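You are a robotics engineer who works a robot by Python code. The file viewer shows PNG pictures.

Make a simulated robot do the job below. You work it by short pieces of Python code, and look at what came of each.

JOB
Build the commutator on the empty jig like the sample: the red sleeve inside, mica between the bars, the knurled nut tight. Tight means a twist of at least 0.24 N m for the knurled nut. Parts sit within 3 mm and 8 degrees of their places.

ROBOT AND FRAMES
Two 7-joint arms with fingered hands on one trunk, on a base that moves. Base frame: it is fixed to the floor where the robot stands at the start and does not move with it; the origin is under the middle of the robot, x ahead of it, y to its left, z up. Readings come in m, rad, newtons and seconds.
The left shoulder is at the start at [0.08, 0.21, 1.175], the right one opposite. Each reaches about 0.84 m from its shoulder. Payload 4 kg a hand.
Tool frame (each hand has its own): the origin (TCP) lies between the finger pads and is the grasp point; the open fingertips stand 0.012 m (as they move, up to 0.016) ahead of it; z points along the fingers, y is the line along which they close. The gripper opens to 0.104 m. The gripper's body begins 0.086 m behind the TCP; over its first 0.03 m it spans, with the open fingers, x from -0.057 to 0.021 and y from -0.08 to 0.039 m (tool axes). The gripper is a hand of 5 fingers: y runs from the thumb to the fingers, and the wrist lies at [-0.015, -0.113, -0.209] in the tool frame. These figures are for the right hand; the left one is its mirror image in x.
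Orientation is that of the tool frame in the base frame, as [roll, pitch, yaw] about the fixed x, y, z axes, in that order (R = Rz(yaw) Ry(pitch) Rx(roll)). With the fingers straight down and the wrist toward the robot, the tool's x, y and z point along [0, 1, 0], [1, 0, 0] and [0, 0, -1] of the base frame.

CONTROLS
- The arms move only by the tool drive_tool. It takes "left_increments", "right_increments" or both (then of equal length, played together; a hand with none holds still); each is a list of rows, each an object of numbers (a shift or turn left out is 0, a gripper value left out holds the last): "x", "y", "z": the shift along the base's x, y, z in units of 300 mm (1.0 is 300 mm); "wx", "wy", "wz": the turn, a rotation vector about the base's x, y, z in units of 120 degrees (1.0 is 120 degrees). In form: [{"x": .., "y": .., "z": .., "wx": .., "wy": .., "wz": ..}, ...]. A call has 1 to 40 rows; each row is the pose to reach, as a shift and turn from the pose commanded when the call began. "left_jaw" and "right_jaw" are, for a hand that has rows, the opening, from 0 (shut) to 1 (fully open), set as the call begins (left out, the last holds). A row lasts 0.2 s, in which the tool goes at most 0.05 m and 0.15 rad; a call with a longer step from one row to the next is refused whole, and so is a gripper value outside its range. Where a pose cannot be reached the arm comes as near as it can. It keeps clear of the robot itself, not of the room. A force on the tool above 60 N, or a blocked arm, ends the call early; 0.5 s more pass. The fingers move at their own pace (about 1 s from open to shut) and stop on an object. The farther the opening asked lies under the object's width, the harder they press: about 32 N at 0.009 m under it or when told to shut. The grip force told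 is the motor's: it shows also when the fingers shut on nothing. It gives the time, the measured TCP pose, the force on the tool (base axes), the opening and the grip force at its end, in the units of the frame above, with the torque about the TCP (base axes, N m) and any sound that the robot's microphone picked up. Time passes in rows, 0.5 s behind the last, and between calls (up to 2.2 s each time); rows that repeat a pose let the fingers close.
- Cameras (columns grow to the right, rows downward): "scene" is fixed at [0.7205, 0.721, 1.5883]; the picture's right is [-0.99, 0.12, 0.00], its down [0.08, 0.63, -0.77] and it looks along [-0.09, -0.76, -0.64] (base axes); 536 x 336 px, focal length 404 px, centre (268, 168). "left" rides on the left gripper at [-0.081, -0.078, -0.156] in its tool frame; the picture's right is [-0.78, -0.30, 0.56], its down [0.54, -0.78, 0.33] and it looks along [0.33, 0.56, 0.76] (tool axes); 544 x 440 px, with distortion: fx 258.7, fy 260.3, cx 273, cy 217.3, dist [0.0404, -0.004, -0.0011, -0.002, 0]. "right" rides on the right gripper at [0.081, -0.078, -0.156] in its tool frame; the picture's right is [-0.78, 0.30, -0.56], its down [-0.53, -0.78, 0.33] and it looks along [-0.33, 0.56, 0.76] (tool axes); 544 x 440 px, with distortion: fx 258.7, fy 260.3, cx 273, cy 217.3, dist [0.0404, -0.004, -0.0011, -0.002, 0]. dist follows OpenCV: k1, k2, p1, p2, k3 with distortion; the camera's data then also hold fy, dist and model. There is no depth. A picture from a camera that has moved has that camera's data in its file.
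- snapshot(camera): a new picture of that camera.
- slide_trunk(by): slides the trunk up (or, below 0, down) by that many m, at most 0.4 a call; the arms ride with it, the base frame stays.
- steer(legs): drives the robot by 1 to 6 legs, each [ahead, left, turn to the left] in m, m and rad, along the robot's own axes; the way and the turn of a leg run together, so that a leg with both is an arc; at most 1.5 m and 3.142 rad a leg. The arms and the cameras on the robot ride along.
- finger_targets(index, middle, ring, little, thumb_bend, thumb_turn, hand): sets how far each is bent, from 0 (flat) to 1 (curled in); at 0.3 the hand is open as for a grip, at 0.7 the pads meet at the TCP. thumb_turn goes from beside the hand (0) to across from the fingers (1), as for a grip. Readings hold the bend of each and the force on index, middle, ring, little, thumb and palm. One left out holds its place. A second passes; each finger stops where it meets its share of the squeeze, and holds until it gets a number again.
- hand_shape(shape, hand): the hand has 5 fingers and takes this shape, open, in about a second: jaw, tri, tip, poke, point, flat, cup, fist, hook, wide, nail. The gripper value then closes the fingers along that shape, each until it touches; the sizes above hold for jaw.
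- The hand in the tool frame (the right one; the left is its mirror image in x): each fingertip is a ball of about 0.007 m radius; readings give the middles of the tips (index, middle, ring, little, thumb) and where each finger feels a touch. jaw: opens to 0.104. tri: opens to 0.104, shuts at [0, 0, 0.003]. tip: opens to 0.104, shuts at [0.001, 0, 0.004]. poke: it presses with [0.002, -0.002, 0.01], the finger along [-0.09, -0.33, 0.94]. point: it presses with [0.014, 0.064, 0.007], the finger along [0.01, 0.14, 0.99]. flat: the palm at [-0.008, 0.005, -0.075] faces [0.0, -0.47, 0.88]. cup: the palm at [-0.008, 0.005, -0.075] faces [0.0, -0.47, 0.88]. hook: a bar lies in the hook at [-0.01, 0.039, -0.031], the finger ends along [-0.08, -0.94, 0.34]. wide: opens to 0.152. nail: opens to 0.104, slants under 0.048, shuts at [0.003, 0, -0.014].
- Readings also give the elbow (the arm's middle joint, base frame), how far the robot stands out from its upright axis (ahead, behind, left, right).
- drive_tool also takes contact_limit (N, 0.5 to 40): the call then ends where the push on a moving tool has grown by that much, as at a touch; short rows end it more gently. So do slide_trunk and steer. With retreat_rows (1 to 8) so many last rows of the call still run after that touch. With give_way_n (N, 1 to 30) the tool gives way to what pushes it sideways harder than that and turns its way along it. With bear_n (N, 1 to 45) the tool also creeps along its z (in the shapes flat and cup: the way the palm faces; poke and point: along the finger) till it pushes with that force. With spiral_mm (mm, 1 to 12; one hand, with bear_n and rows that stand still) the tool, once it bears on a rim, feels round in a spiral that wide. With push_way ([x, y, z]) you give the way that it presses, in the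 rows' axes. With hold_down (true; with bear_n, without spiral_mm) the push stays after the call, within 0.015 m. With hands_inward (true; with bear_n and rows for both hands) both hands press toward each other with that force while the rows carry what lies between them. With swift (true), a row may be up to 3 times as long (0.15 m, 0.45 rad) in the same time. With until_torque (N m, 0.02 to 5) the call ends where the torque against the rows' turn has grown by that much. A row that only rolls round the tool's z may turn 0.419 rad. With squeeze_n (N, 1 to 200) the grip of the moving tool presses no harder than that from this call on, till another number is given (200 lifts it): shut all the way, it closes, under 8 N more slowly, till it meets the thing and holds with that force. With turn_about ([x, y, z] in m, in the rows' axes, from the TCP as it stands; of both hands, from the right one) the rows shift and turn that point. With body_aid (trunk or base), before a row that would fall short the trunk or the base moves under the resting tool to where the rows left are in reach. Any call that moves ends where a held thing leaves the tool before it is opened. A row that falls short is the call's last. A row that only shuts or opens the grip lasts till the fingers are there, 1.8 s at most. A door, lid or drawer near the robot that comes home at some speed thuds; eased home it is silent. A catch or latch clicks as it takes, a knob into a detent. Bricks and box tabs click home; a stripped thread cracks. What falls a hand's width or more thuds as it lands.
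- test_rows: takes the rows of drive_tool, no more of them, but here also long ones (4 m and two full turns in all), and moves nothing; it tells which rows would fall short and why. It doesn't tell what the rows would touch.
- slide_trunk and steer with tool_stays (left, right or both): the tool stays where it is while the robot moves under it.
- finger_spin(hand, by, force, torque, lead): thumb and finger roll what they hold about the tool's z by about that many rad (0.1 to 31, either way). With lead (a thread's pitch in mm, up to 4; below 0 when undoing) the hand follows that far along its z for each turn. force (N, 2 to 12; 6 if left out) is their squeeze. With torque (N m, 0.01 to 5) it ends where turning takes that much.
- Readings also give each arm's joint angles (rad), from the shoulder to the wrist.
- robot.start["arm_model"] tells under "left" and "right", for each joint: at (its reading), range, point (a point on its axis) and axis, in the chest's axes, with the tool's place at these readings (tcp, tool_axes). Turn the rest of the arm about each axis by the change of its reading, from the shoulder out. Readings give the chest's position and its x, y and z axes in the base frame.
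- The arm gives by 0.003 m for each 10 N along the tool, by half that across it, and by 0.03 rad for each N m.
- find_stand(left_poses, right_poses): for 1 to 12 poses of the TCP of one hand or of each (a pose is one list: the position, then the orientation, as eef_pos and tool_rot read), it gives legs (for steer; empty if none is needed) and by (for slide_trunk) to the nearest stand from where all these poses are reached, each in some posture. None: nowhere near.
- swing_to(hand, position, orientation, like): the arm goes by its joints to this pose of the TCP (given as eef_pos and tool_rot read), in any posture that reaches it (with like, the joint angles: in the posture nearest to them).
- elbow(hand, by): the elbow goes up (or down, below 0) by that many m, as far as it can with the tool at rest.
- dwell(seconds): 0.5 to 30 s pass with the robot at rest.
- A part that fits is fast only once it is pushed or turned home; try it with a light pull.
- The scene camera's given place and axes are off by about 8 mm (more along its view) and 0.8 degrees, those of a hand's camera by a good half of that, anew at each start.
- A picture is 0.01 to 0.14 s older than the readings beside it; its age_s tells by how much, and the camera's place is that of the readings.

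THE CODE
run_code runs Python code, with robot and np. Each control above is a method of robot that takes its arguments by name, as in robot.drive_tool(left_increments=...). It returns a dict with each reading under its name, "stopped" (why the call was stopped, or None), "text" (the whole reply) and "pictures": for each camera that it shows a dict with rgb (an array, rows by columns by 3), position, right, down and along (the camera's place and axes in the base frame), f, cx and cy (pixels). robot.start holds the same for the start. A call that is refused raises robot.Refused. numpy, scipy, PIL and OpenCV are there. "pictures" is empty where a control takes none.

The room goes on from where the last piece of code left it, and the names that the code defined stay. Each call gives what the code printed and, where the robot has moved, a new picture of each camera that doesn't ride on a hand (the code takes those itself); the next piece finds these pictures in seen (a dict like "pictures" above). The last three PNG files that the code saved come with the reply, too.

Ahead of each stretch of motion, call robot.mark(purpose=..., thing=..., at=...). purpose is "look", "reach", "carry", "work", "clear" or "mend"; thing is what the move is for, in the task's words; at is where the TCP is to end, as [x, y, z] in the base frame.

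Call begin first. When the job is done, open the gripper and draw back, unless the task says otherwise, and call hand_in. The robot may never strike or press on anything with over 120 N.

Request:
begin()

```text
The code runs in /workdir/runs/start0.
t: 0.0
left_eef_pos: [0.4857, 0.461, 1.1548]
left_tool_rot: [-3.141, 0.002, 1.572]
left_ft_force: [-0.1, -0.6, -0.1]
left_torque: [-0.01, -0.03, -0.04]
left_opening: 0.1035
left_grasp_force: 0.1
left_shape: jaw
left_bend: [0.3, 0.3, 0.3, 0.3, 0.3, 0.97]
left_finger forces: [0.0, 0.0, 0.1, 0.1, 0.0, 0.1]
left_fingertips: [[-0.0062, 0.058, 0.0032], [0.0112, 0.0596, 0.0039], [0.0277, 0.0599, 0.0], [0.0436, 0.0572, -0.0193], [-0.0002, -0.0597, 0.0022]]
left_joint angles: [1.292, 1.576, -0.829, 1.384, 1.389, -1.653, 0.024]
left_elbow: [0.1507, 0.5015, 1.1642]
right_eef_pos: [0.4701, -0.3101, 1.164]
right_tool_rot: [-3.141, 0.0, 1.57]
right_ft_force: [0.2, 0.5, -0.7]
right_torque: [0.02, 0.0, 0.03]
right_opening: 0.1034
right_grasp_force: 0.0
right_shape: jaw
right_bend: [0.3, 0.3, 0.3, 0.3, 0.3, 0.97]
right_finger forces: [0.0, 0.0, 0.0, 0.1, 0.0, 0.0]
right_fingertips: [[0.0054, 0.0584, 0.0027], [-0.0111, 0.0593, 0.004], [-0.0287, 0.0587, -0.0005], [-0.0432, 0.0566, -0.0184], [-0.0001, -0.0591, 0.002]]
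right_joint angles: [0.93, 1.454, -0.583, 1.733, 1.129, -2.012, 0.431]
right_elbow: [0.2476, -0.4563, 1.1265]
trunk travel left (down, up): [-0.55, 0.29]
robot x, y, heading: [-0.004, -0.0003, -0.002]
stands out: [0.562, 0.27, 0.557, 0.528]
chest position: [0.0032, 0.001, 1.1754]
chest axes: [[1.0, 0.0, -0.0023], [0.0, 1.0, -0.0004], [0.0023, 0.0004, 1.0]]
at 0 s; pictures: scene
```

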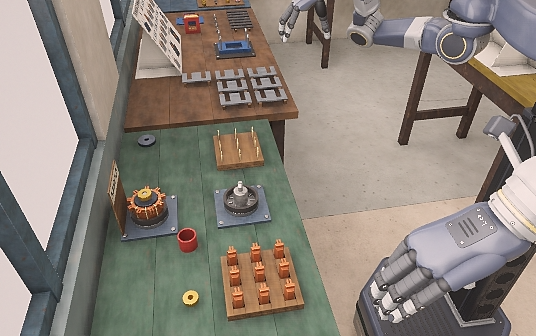

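```python
from PIL import Image
import cv2, os
print(robot.start.keys())
print(robot.start['text'] if 'text' in robot.start else '')
print(robot.start['arm_model'])
sc=robot.start['pictures']['scene']
print({k:v for k,v in sc.items() if k!='rgb'})
L=robot.snapshot(camera='left'); R=robot.snapshot(camera='right')
print(L.keys(), L['text'])
for n,p in (('left',L),('right',R)):
    pp=p['pictures'][n]
    print({k:v for k,v in pp.items() if k!='rgb'})
    Image.fromarray(pp['rgb']).resize((1088,880),Image.LANCZOS).save(n+'.png')
Image.fromarray(sc['rgb'][110:336,90:330]).resize((1200,1130),Image.LANCZOS).save('sc.png')
```

```text
dict_keys(['stopped', 'text', 't', 'left_eef_pos', 'left_tool_rot', 'left_ft_force', 'left_torque', 'left_opening', 'left_grasp_force', 'left_shape', 'left_bend', 'left_finger forces', 'left_fingertips', 'left_joint angles', 'left_elbow', 'right_eef_pos', 'right_tool_rot', 'right_ft_force', 'right_torque', 'right_opening', 'right_grasp_force', 'right_shape', 'right_bend', 'right_finger forces', 'right_fingertips', 'right_joint angles', 'right_elbow', 'trunk travel left (down, up)', 'robot x, y, heading', 'stands out', 'chest position', 'chest axes', 'pictures', 'arm_model'])
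t: 0.0
left_eef_pos: [0.4857, 0.461, 1.1548]
left_tool_rot: [-3.141, 0.002, 1.572]
left_ft_force: [-0.1, -0.6, -0.1]
left_torque: [-0.01, -0.03, -0.04]
left_opening: 0.1035
left_grasp_force: 0.1
left_shape: jaw
left_bend: [0.3, 0.3, 0.3, 0.3, 0.3, 0.97]
left_finger forces: [0.0, 0.0, 0.1, 0.1, 0.0, 0.1]
left_fingertips: [[-0.0062, 0.058, 0.0032], [0.0112, 0.0596, 0.0039], [0.0277, 0.0599, 0.0], [0.0436, 0.0572, -0.0193], [-0.0002, -0.0597, 0.0022]]
left_joint angles: [1.292, 1.576, -0.829, 1.384, 1.389, -1.653, 0.024]
left_elbow: [0.1507, 0.5015, 1.1642]
right_eef_pos: [0.4701, -0.3101, 1.164]
right_tool_rot: [-3.141, 0.0, 1.57]
right_ft_force: [0.2, 0.5, -0.7]
right_torque: [0.02, 0.0, 0.03]
right_opening: 0.1034
right_grasp_force: 0.0
right_shape: jaw
right_bend: [0.3, 0.3, 0.3, 0.3, 0.3, 0.97]
right_finger forces: [0.0, 0.0, 0.0, 0.1, 0.0, 0.0]
right_fingertips: [[0.0054, 0.0584, 0.0027], [-0.0111, 0.0593, 0.004], [-0.0287, 0.0587, -0.0005], [-0.0432, 0.0566, -0.0184], [-0.0001, -0.0591, 0.002]]
right_joint angles: [0.93, 1.454, -0.583, 1.733, 1.129, -2.012, 0.431]
right_elbow: [0.2476, -0.4563, 1.1265]
trunk travel left (down, up): [-0.55, 0.29]
robot x, y, heading: [-0.004, -0.0003, -0.002]
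stands out: [0.562, 0.27, 0.557, 0.528]
chest position: [0.0032, 0.001, 1.1754]
chest axes: [[1.0, 0.0, -0.0023], [0.0, 1.0, -0.0004], [0.0023, 0.0004, 1.0]]
{'left': {'at': [1.29119, 1.57568, -0.82833, 1.38335, 1.38858, -1.6523, 0.02531], 'range': [[-1.8675, 1.8675], [-1.15192, 2.16421], [-2.56563, 2.56563], [0.03491, 2.56563], [-2.86234, 2.86234], [-2.00713, 2.00713], [-3.00197, 3.00197]], 'point': [[0.0771, 0.2095, 0.0704], [0.0773, 0.2095, 0.0004], [0.1021, 0.296, 0.0009], [0.1459, 0.502, -0.0114], [0.2146, 0.4801, 0.055], [0.3665, 0.4752, 0.1911], [0.4088, 0.4752, 0.1353]], 'axis': [[-0.0023, -0.0004, 1.0], [0.9612, -0.2759, 0.0021], [-0.2759, -0.9612, -0.0059], [0.6526, -0.1829, -0.7353], [-0.7447, 0.024, -0.6669], [-0.019, -0.9997, -0.0148], [-0.6043, -0.0003, 0.7968]], 'slides': [False, False, False, False, False, False, False], 'tcp': [0.4807, 0.4602, -0.0178], 'tool_axes': [[-0.0011, 1.0, -0.0005], [1.0, 0.0011, 0.0031], [0.0031, -0.0005, -1.0]]}, 'right': {'at': [0.93026, 1.45351, -0.58364, 1.73346, 1.12836, -2.01306, 0.43022], 'range': [[-1.8675, 1.8675], [-1.15192, 2.16421], [-2.56563, 2.56563], [0.03491, 2.56563], [-2.86234, 2.86234], [-2.00713, 2.00713], [-3.00197, 3.00197]], 'point': [[0.0771, -0.2105, 0.0702], [0.0773, -0.2105, 0.0002], [0.1307, -0.2821, -0.0102], [0.2454, -0.4544, -0.0512], [0.2701, -0.4033, 0.0288], [0.3507, -0.3265, 0.1997], [0.3931, -0.3265, 0.144]], 'axis': [[0.0023, 0.0004, -1.0], [-0.8018, -0.5976, -0.0021], [0.5937, -0.7963, -0.116], [-0.6318, -0.5506, 0.5456], [0.3955, 0.3763, 0.8378], [0.332, -0.9091, 0.2516], [0.6046, 0.0003, -0.7965]], 'slides': [False, False, False, False, False, False, False], 'tcp': [0.465, -0.3115, -0.0091], 'tool_axes': [[0.0003, 1.0, 0.0006], [1.0, -0.0003, 0.0035], [0.0035, 0.0006, -1.0]]}}
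{'position': array([0.7205, 0.721 , 1.5883]), 'right': array([-0.9927,  0.1205,  0.    ]), 'down': array([ 0.0768,  0.633 , -0.7703]), 'along': array([-0.0928, -0.7647, -0.6376]), 'f': 403.8, 'cx': 268.0, 'cy': 168.0, 'age_s': 0.109}
dict_keys(['stopped', 'text', 'taken', 'pictures']) taken
{'position': array([0.4091, 0.381 , 1.3109]), 'right': array([-0.2959, -0.7767, -0.5561]), 'down': array([-0.7782,  0.5335, -0.3311]), 'along': array([ 0.5538,  0.3348, -0.7624]), 'f': 258.7, 'cx': 273.0, 'cy': 217.3, 'fy': 260.3, 'dist': array([ 0.0404, -0.004 , -0.0011, -0.002 ,  0.    ]), 'model': 'radial', 'age_s': 0.106}
{'position': array([ 0.3936, -0.229 ,  1.3195]), 'right': array([ 0.2968, -0.7763,  0.5561]), 'down': array([-0.7772, -0.5347, -0.3317]), 'along': array([ 0.5549, -0.3337, -0.7621]), 'f': 258.7, 'cx': 273.0, 'cy': 217.3, 'fy': 260.3, 'dist': array([ 0.0404, -0.004 , -0.0011, -0.002 ,  0.    ]), 'model': 'radial', 'age_s': 0.122}
at 0 s; pictures: left.png, right.png, sc.png
```

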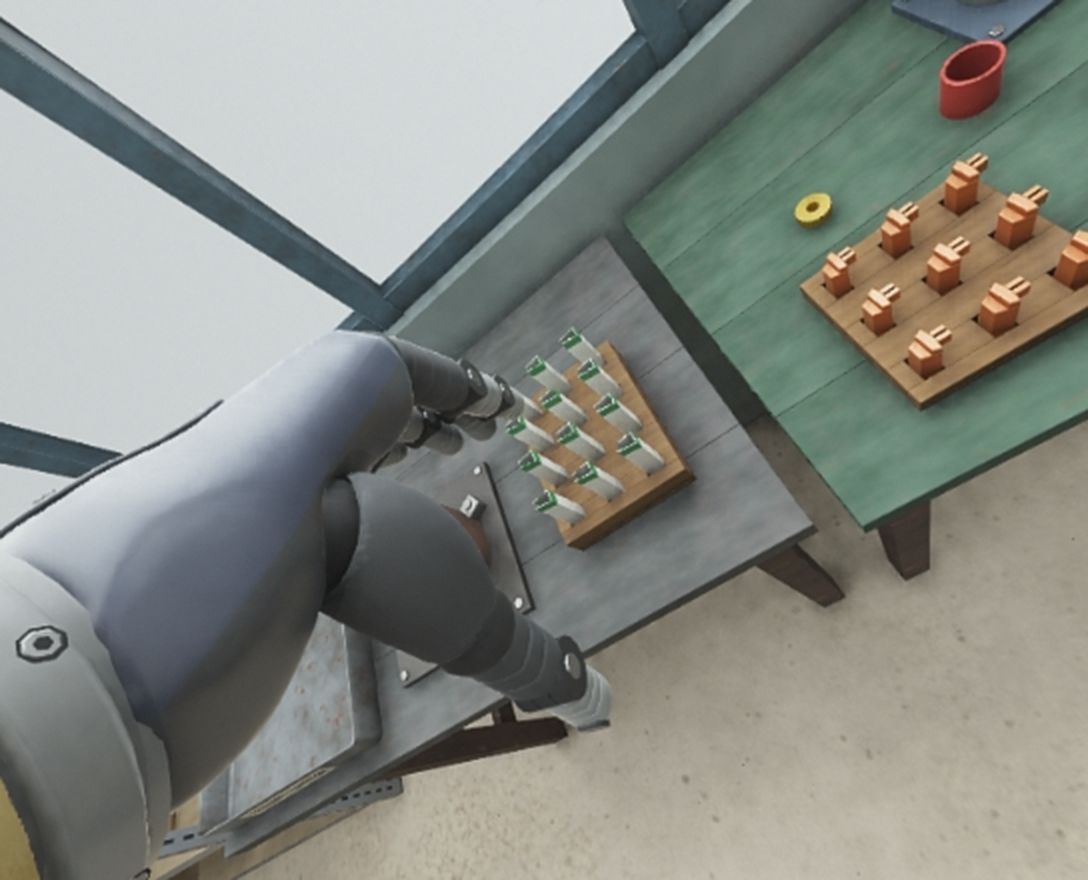

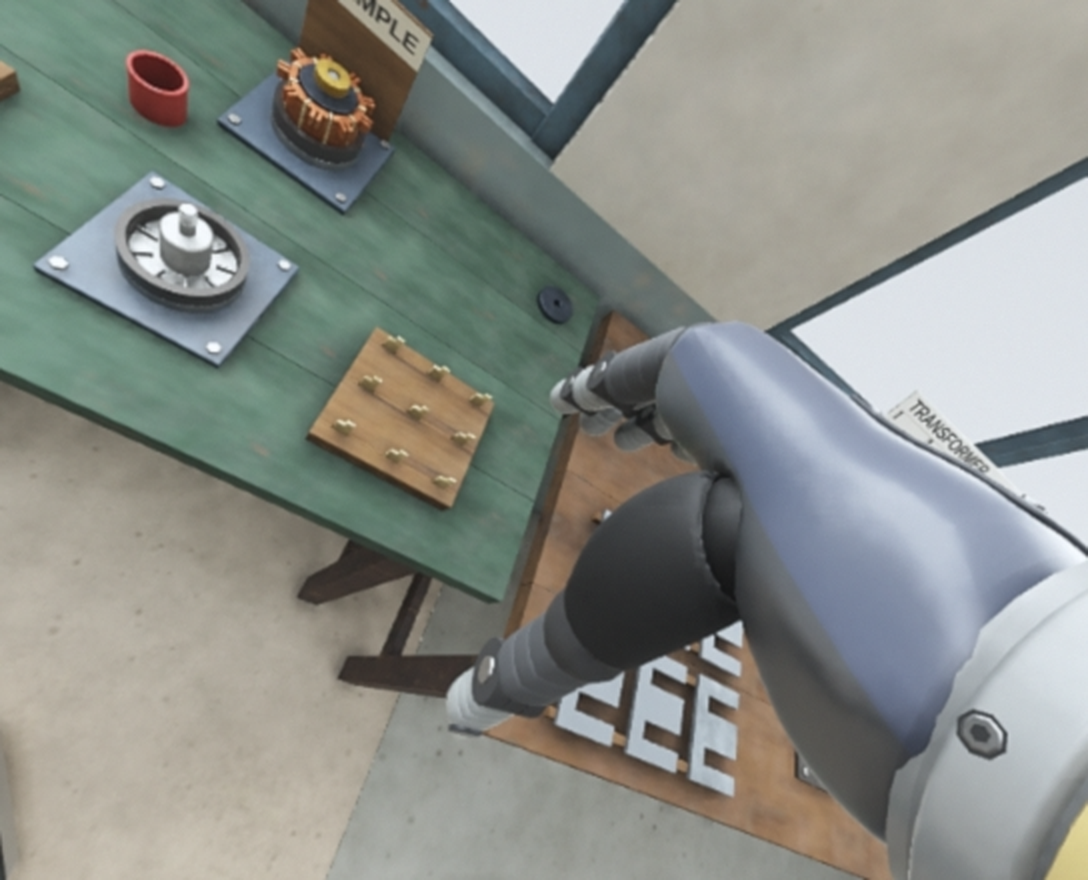

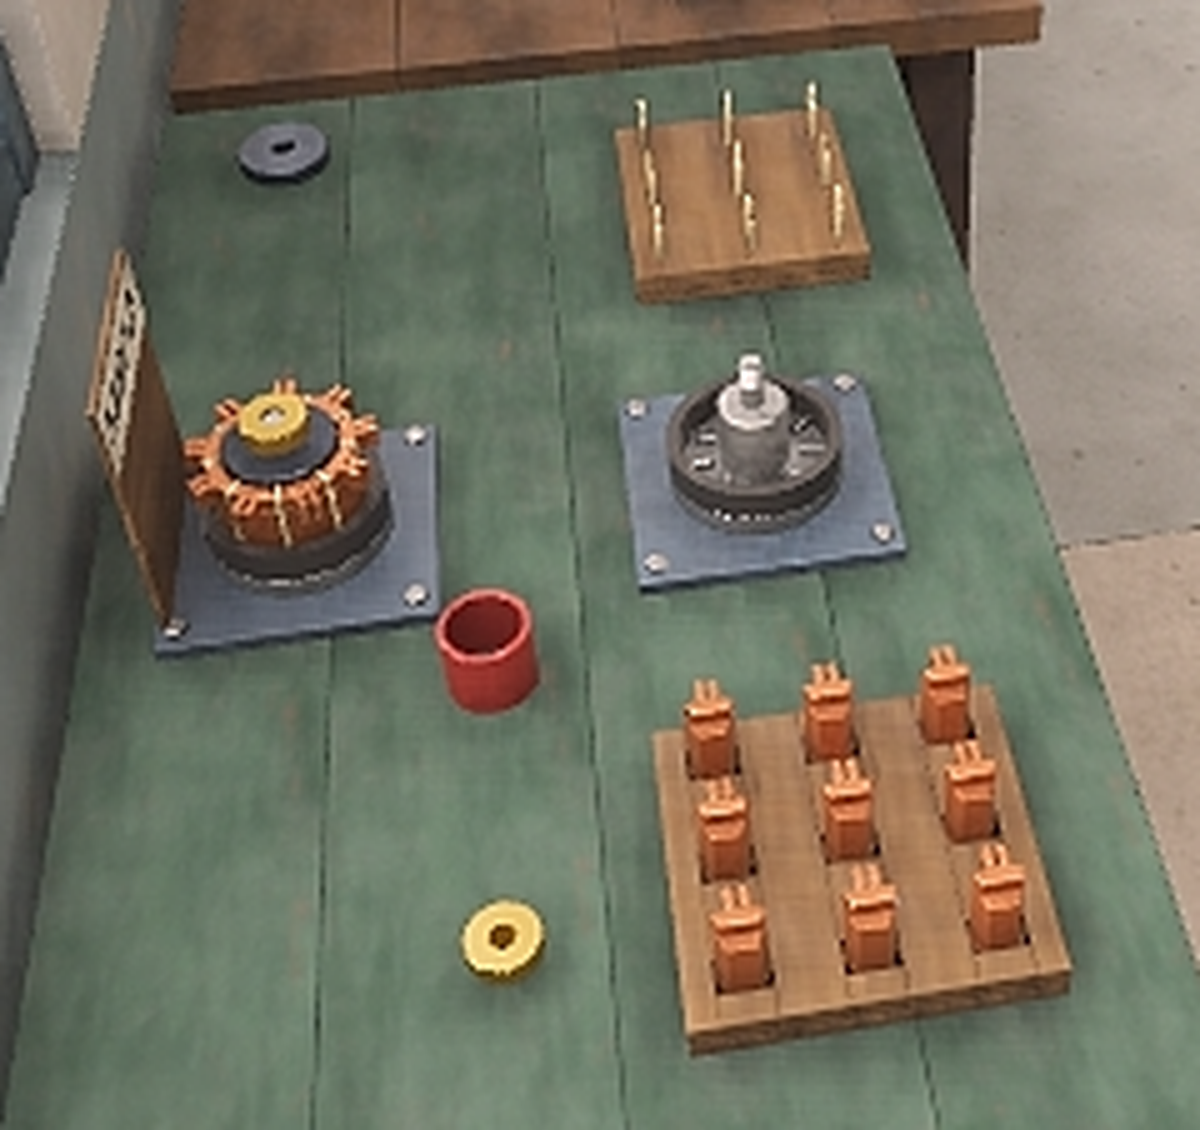

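```python
from scipy.spatial.transform import Rotation as Rot
def snap(cam,n=4):
    ps=[robot.snapshot(camera=cam)['pictures'][cam] for _ in range(n)]
    p=dict(ps[-1]); p['rgb']=np.clip(np.mean([q['rgb'].astype(float) for q in ps],0)+.5,0,255).astype(np.uint8)
    return p
def Kd(p):
    return np.array([[p['f'],0,p['cx']],[0,p.get('fy',p['f']),p['cy']],[0,0,1.]]), np.array(p.get('dist',np.zeros(5)),float)
def Rc(p):
    M=np.array([p['right'],p['down'],p['along']]).T
    U,_,Vt=np.linalg.svd(M); return U@Vt
def ray(p,u,v):
    K,d=Kd(p); n=cv2.undistortPoints(np.array([[[u,v]]],float),K,d)[0,0]
    r=Rc(p)@np.array([n[0],n[1],1.]); return np.array(p['position']),r/np.linalg.norm(r)
def proj(p,X):
    K,d=Kd(p); X=np.atleast_2d(np.array(X,float)); Xc=(X-p['position'])@Rc(p)
    return cv2.projectPoints(Xc,np.zeros(3),np.zeros(3),K,d)[0][:,0]
def onz(p,u,v,z):
    o,r=ray(p,u,v); return o+r*(z-o[2])/r[2]
def tri(obs):
    A=np.zeros((3,3));b=np.zeros(3);rs=[ray(*o) for o in obs]
    for o,r in rs:
        M=np.eye(3)-np.outer(r,r);A+=M;b+=M@o
    X=np.linalg.solve(A,b)
    return X,[float(np.linalg.norm(np.cross(X-o,r))) for o,r in rs]
def crop(p,x0,y0,x1,y1,s,name,pts=None,grid=True,lines=None):
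    im=cv2.resize(p['rgb'][y0:y1,x0:x1],None,fx=s,fy=s,interpolation=cv2.INTER_CUBIC).copy()
    f=lambda u,v:(int(round((u-x0+.5)*s-.5)),int(round((v-y0+.5)*s-.5)))
    if grid:
        st=10 if s>=5 else 20
        for u in range((x0//st+1)*st,x1,st):
            a=f(u,y0)[0]; cv2.line(im,(a,0),(a,8),(255,255,0),1); cv2.putText(im,str(u),(a-12,20),0,.38,(255,255,0),1)
        for v in range((y0//st+1)*st,y1,st):
            a=f(x0,v)[1]; cv2.line(im,(0,a),(8,a),(255,255,0),1); cv2.putText(im,str(v),(10,a+4),0,.38,(255,255,0),1)
    if pts is not None:
        for u,v in pts: cv2.circle(im,f(u,v),2,(255,0,255),-1)
    if lines is not None:
        for l in lines: cv2.polylines(im,[np.array([f(u,v) for u,v in l],np.int32)],False,(0,255,255),1,cv2.LINE_AA)
    Image.fromarray(im).save(name)
np.set_printoptions(precision=4,suppress=True,linewidth=150)
S0=snap('scene',8);L0=snap('left',8);R0=snap('right',8)
crop(R0,0,0,230,190,5,'a.png')
crop(S0,100,150,280,260,7,'b.png')
crop(L0,380,0,544,215,6,'c.png')
```

```text
at 0 s; pictures: a.png, b.png, c.png
```

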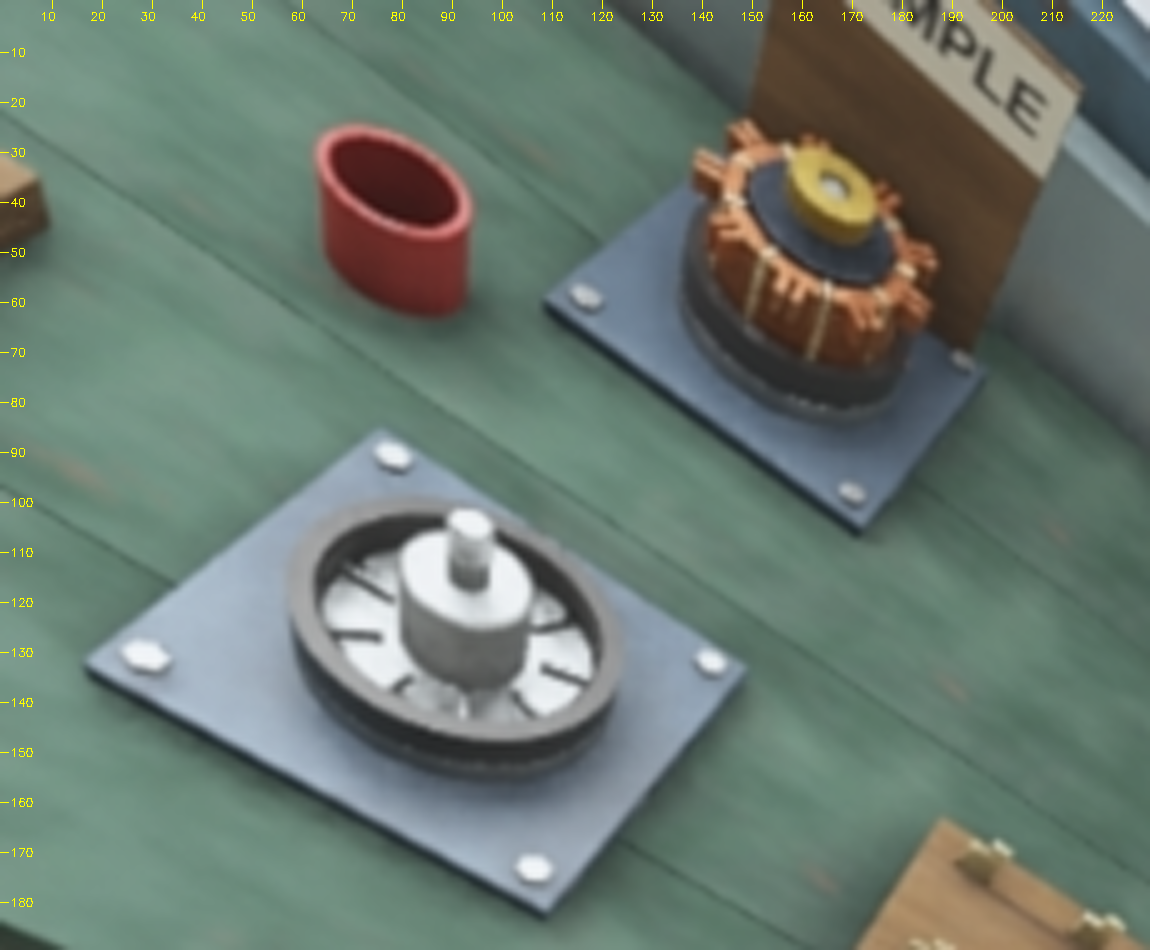

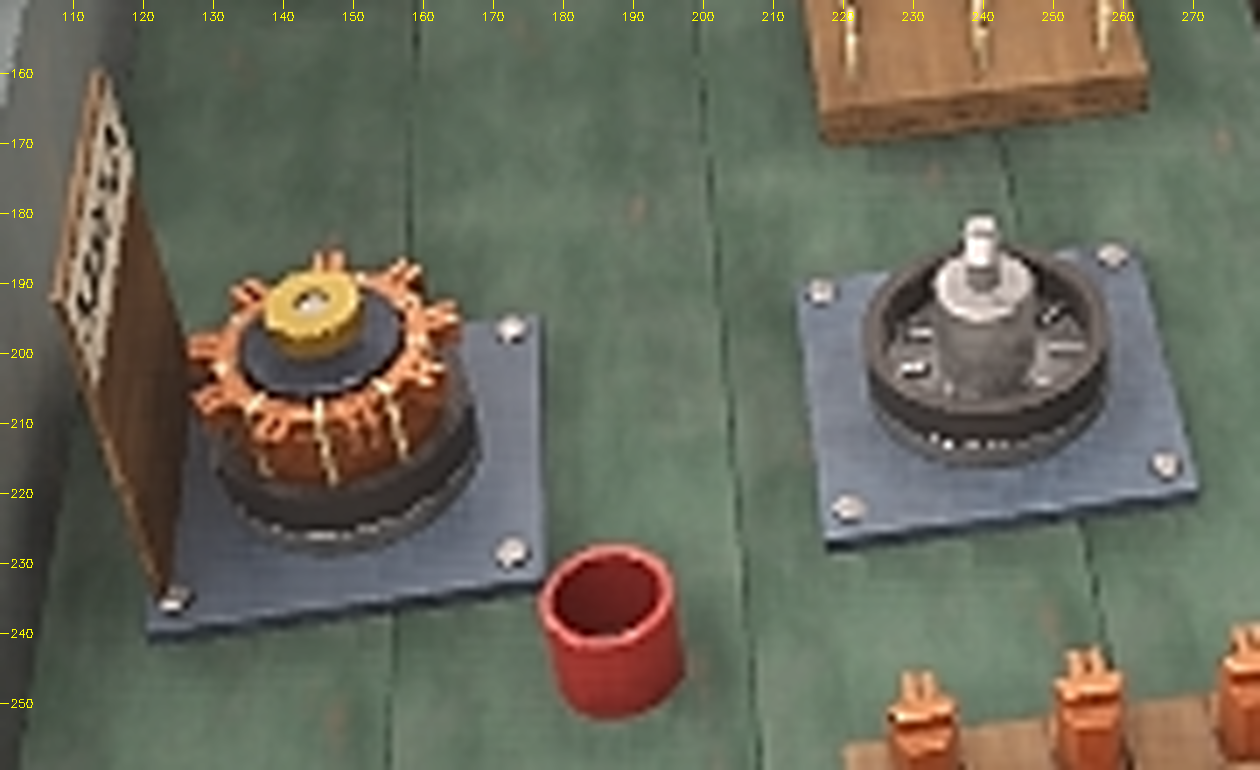

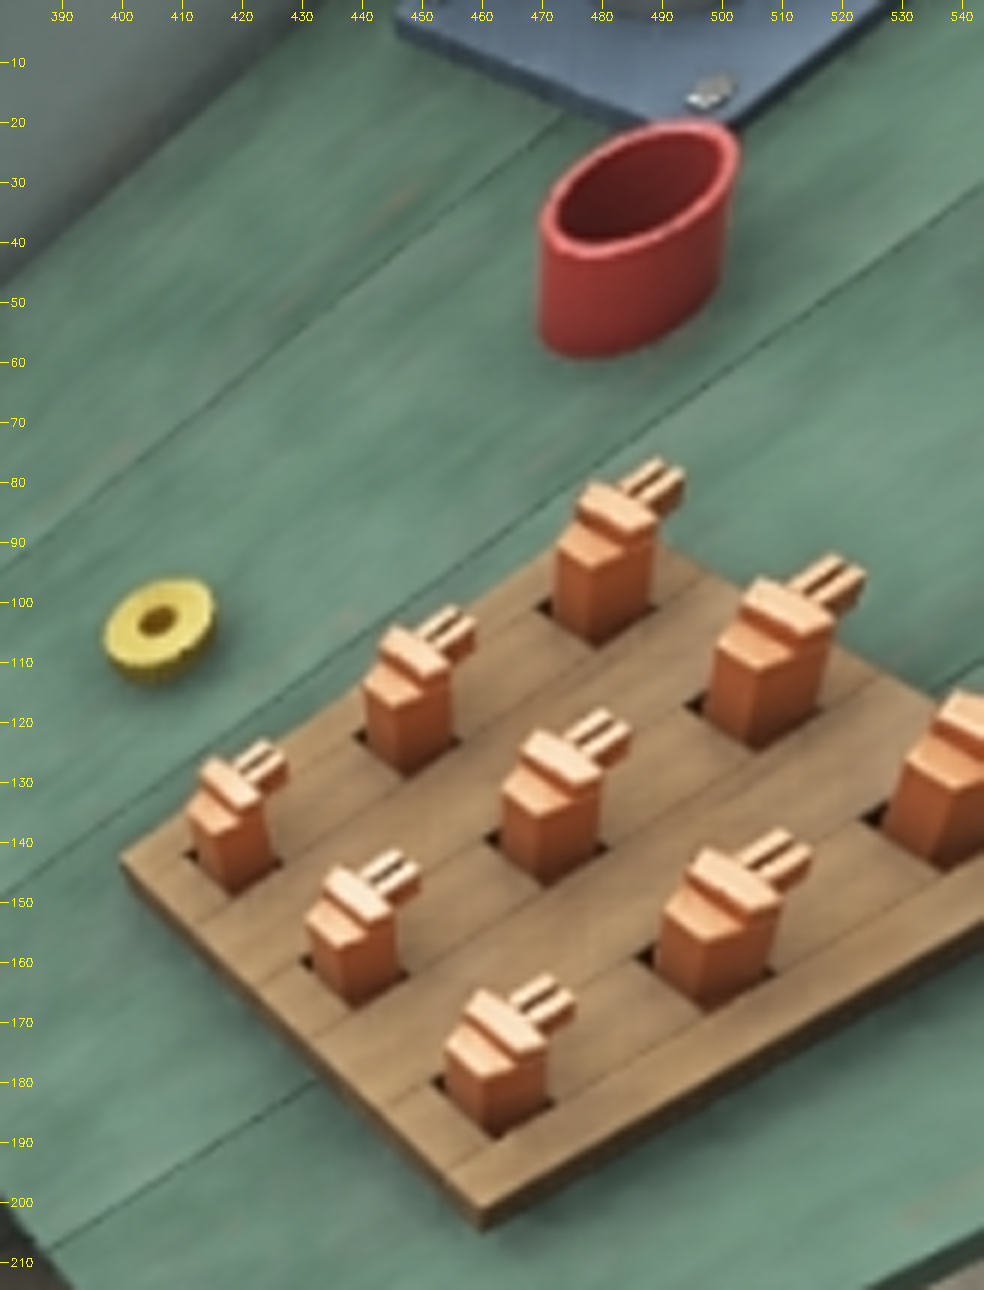

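```python
crop(R0,140,130,300,270,7,'a.png')
crop(S0,120,115,290,180,7,'b.png')
crop(S0,170,225,320,330,8,'c.png')
def P(x0,y0,s,a,b): return (x0+(a+.5)/s-.5,y0+(b+.5)/s-.5)
pairs={'stud':[(R0,)+P(0,0,5,470,525),(S0,)+P(100,150,7,981,224)],
'sleevetop':[(R0,)+P(0,0,5,393,182),(S0,)+P(100,150,7,608,595),(L0,)+P(380,0,6,639,187)],
'j1':[(R0,)+P(0,0,5,146,656),(S0,)+P(100,150,7,1164,463)],
'j2':[(R0,)+P(0,0,5,393,456),(S0,)+P(100,150,7,848,507)],
'j3':[(R0,)+P(0,0,5,711,661),(S0,)+P(100,150,7,821,291)],
'j4':[(R0,)+P(0,0,5,534,868),(S0,)+P(100,150,7,1112,254)],
'snut':[(R0,)+P(0,0,5,833,186),(S0,)+P(100,150,7,312,301)],
's1':[(R0,)+P(0,0,5,586,296),(S0,)+P(100,150,7,511,550),(L0,)+P(380,0,6,711,92)],
's2':[(R0,)+P(0,0,5,852,492),(S0,)+P(100,150,7,511,328)],
}
for k,v in pairs.items(): print(k,tri(v))
```

```text
stud (array([ 0.692 , -0.0553,  0.8969]), [0.008499550993983127, 0.008499550993983354])
sleevetop (array([0.8298, 0.0633, 0.8429]), [0.003548754986181118, 0.01026639818559619, 0.008541121929329277])
j1 (array([0.6306, 0.0005, 0.8227]), [0.008550614647504836, 0.00855061464750463])
j2 (array([0.749 , 0.0076, 0.8211]), [0.007503792302572583, 0.007503792302572557])
j3 (array([ 0.7558, -0.1102,  0.8195]), [0.008268193661900954, 0.008268193661900732])
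j4 (array([ 0.6372, -0.1166,  0.8212]), [0.009595382981571192, 0.009595382981571058])
snut (array([ 0.9338, -0.0422,  0.898 ]), [0.005716553010716862, 0.005716553010716544])
s1 (array([0.8693, 0.0141, 0.8152]), [0.00361067624714341, 0.011116662663145387, 0.009751372536916419])
s2 (array([ 0.8781, -0.1038,  0.8193]), [0.007167514455908726, 0.00716751445590843])
at 0 s; pictures: a.png, b.png, c.png
```

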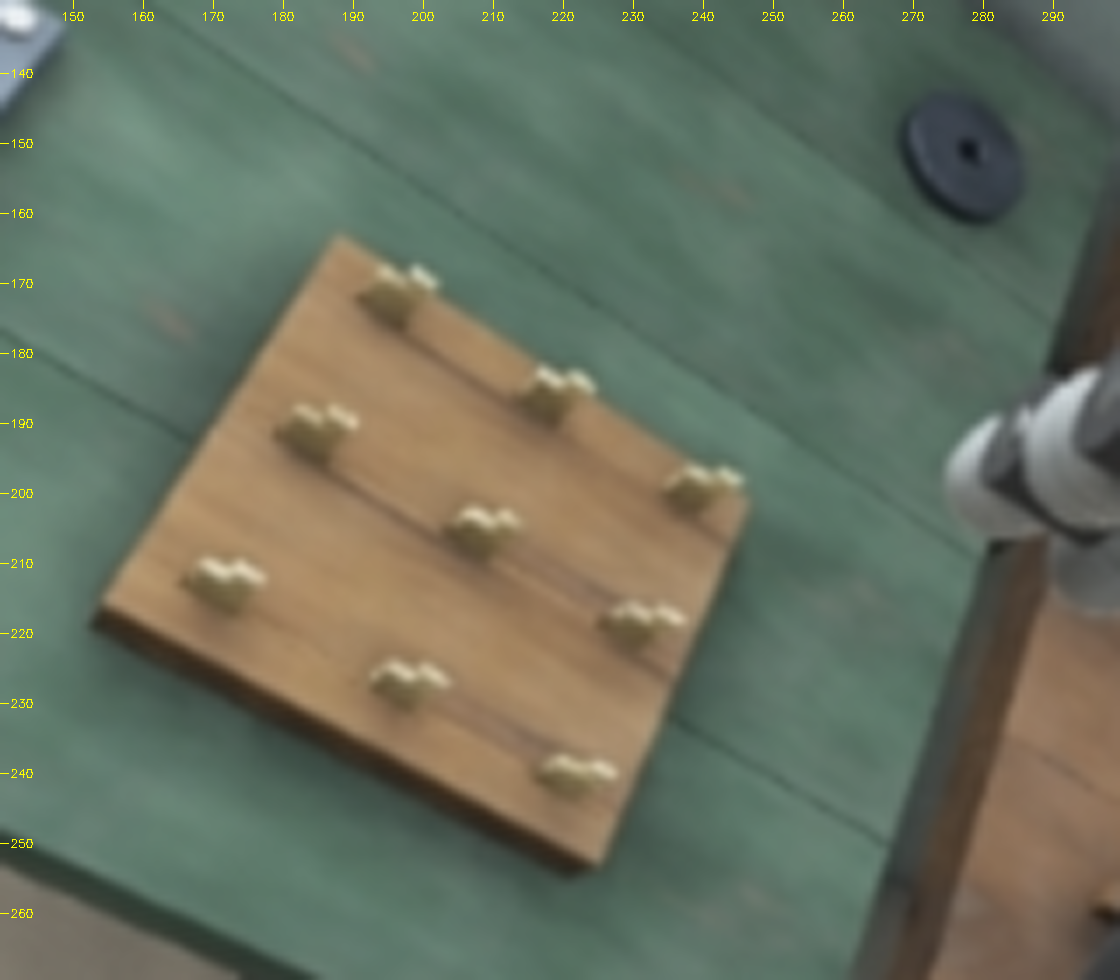

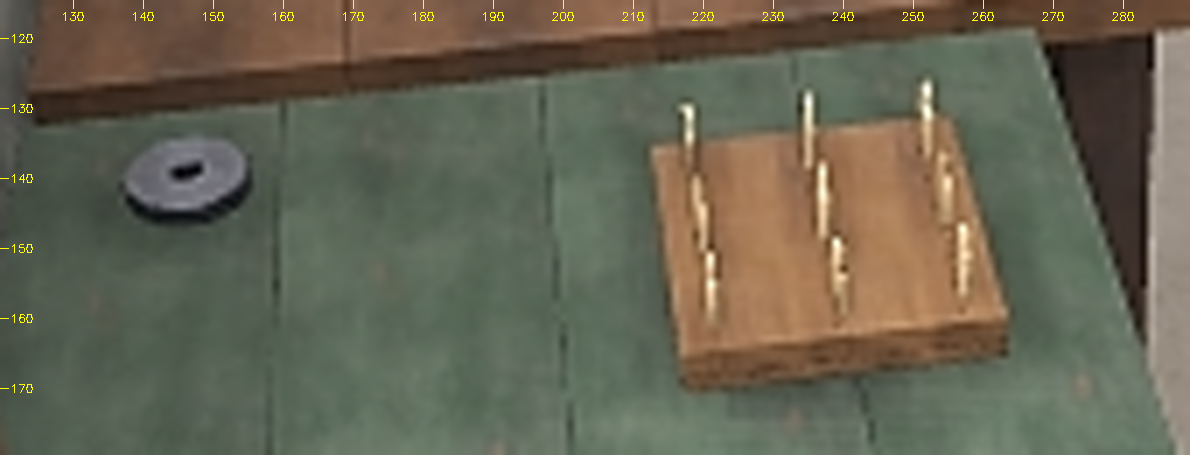

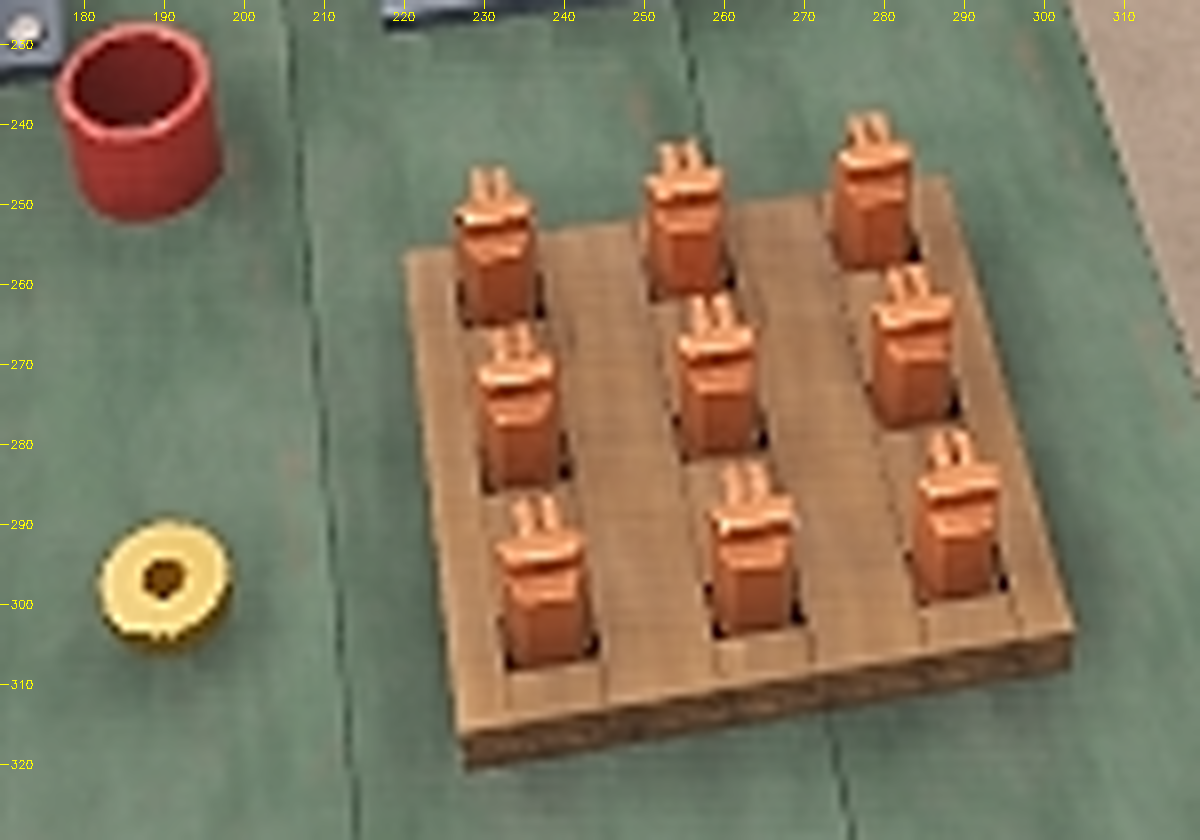

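```python
from scipy.optimize import least_squares
AM=robot.start['arm_model']
def fk(h,q,all_=False):
    m=AM[h]; Rm=np.eye(3); t=np.zeros(3); pts=[]
    for i in range(7):
        p=np.array(m['point'][i]); a=np.array(m['axis'][i]); a=a/np.linalg.norm(a)
        pts.append(Rm@p+t)
        Ri=Rot.from_rotvec(a*(q[i]-m['at'][i])).as_matrix()
        t=t+Rm@(p-Ri@p); Rm=Rm@Ri
    T=Rm@np.array(m['tcp'])+t; A=Rm@np.array(m['tool_axes']).T
    return (T,A,np.array(pts)) if all_ else (T,A)
def Rdown(yaw):  # yaw deg: direction of tool y in the base plane (0 = ahead)
    return Rot.from_euler('xyz',[np.pi,0,np.pi/2+np.radians(yaw)]).as_matrix()
def ik(h,pos,Rt,chest,q0,w=0.01):
    lo=np.array(AM[h]['range'])[:,0]+.03; hi=np.array(AM[h]['range'])[:,1]-.03
    q0=np.clip(q0,lo+1e-3,hi-1e-3)
    def f(q):
        T,A=fk(h,q); return np.r_[(T+chest-pos)*10,Rot.from_matrix(A@Rt.T).as_rotvec(),w*(q-q0)]
    r=least_squares(f,q0,bounds=(lo,hi),max_nfev=60); e=f(r.x)
    return r.x,np.linalg.norm(e[:3])/10,np.linalg.norm(e[3:6])
for h in ('left','right'):
    T,A,pts=fk(h,AM[h]['at'],True); print(h,np.linalg.norm(np.diff(pts,axis=0),axis=1))
jig=np.array([.693,-.055,.89])
import time;t0=time.time()
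for adv,up in ((0,0),(.15,0),(.15,.12),(.2,.2)):
  for h in ('left','right'):
    chest=np.array([adv,0,1.175+up]); q=np.array(AM[h]['at'])
    T,A=fk(h,q); 
    for s in np.linspace(0,1,6)[1:]: q,e,er=ik(h,(T+chest)*(1-s)+jig*s,Rdown(0),chest,q)
    q00=q; out=[]
    for sg in (1,-1):
        q=q00; last=0
        for y in range(10,271,10):
            q,e,er=ik(h,jig,Rdown(sg*y),chest,q)
            if e>.001 or er>.01: break
            last=sg*y; ql=q
        out.append((last,np.round(ql,2)))
    print(adv,up,h,np.round(q00,2),out)
print(time.time()-t0)
```

```text
left [0.07  0.09  0.211 0.098 0.204 0.07 ]
right [0.07   0.0899 0.211  0.0981 0.204  0.07  ]
0 0 left [-0.19  1.35 -1.3   0.56  0.75 -1.06  0.86] [(30, array([-0.51,  1.43, -1.31,  0.06,  0.69, -1.19,  1.26])), (-60, array([-0.24,  1.42, -0.91,  0.07,  1.4 , -1.02, -0.92]))]
0 0 right [ 0.11  1.19 -1.08  0.87  0.57 -1.16  0.7 ] [(70, array([-0.04,  1.4 , -0.76,  0.1 ,  1.36, -1.23, -1.25])), (-50, array([-0.27,  1.35, -1.06,  0.33,  0.37, -1.45,  1.48]))]
0.15 0 left [ 0.07  1.22 -1.41  1.37  0.58 -1.45  1.27] [(90, array([-0.61,  1.4 , -1.11,  0.2 ,  0.62, -1.94,  2.29])), (-130, array([-0.18,  1.37, -1.16,  0.32,  1.75, -1.66, -1.79]))]
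0.15 0 right [ 0.39  0.97 -1.24  1.61  0.41 -1.5   0.96] [(160, array([-0.17,  1.42, -1.29,  0.11,  1.67, -1.98, -2.45])), (-130, array([-0.34,  1.52, -2.2 ,  0.27,  1.97, -1.98,  2.81]))]
0.15 0.12 left [ 0.04  0.96 -1.45  1.19  0.34 -1.23  1.3 ] [(70, array([-0.57,  1.15, -1.09,  0.33,  0.45, -1.66,  2.14])), (-120, array([-0.25,  1.21, -1.2 ,  0.13,  1.81, -1.41, -1.87]))]
0.15 0.12 right [ 0.42  0.74 -1.35  1.43  0.2  -1.22  0.97] [(130, array([-0.01,  1.18, -1.23,  0.27,  1.72, -1.59, -2.08])), (-110, array([-0.42,  1.15, -0.7 ,  0.22,  0.27, -1.84,  2.49]))]
0.2 0.2 left [ 0.04  0.76 -1.49  1.16  0.13 -1.15  1.41] [(80, array([-0.75,  1.07, -0.95,  0.06,  0.42, -1.53,  2.33])), (-120, array([-0.16,  1.04, -1.4 ,  0.34,  1.92, -1.22, -1.85]))]
0.2 0.2 right [ 0.56  0.52 -1.5   1.4  -0.02 -1.08  1.04] [(150, array([-0.17,  1.09, -1.48,  0.06,  1.87, -1.58, -2.47])), (-120, array([-0.47,  1.03, -0.63,  0.13,  0.3 , -1.72,  2.69]))]
24.996828079223633
at 0 s; pictures: none, as the robot has not moved
```

```python
crop(S0,250,90,536,336,4,'a.png')
crop(R0,0,160,300,440,4,'b.png')
for z in (.8,.81):
    print('edge',onz(R0,0,188,z),onz(R0,249,300,z),onz(L0,432,264,z),onz(L0,543,214,z),onz(S0,267.5,119,z),onz(S0,332,335,z))
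print('legs',onz(R0,150,299,0),onz(R0,171,338,0),onz(L0,453,289,0),onz(L0,465,285,0))
for z in (0,.1,.2,.3): print('base',z,onz(S0,354,322,z),onz(S0,365,280,z),onz(S0,385,260,z))
```

```text
edge [ 0.5298 -0.0241  0.8   ] [ 0.5528 -0.4731  0.8   ] [0.513  0.3623 0.8   ] [0.5108 0.2042 0.8   ] [ 0.5743 -0.4983  0.8   ] [0.5405 0.3221 0.8   ]
edge [ 0.5272 -0.028   0.81  ] [ 0.5498 -0.4684  0.81  ] [0.511  0.3627 0.81  ] [0.5088 0.2077 0.81  ] [ 0.5762 -0.4828  0.81  ] [0.5428 0.3272 0.81  ]
legs [ 0.5986 -0.3882  0.    ] [ 0.492  -0.5528  0.    ] [0.5579 0.3253 0.    ] [0.5545 0.2814 0.    ]
base 0 [ 0.2517 -0.1276  0.    ] [ 0.1422 -0.3242  0.    ] [ 0.0116 -0.4228 -0.    ]
base 0.1 [ 0.2812 -0.0742  0.1   ] [ 0.1786 -0.2584  0.1   ] [ 0.0562 -0.3508  0.1   ]
base 0.2 [ 0.3107 -0.0207  0.2   ] [ 0.215  -0.1926  0.2   ] [ 0.1008 -0.2788  0.2   ]
base 0.3 [0.3402 0.0327 0.3   ] [ 0.2514 -0.1268  0.3   ] [ 0.1455 -0.2068  0.3   ]
at 0 s; pictures: a.png, b.png
```

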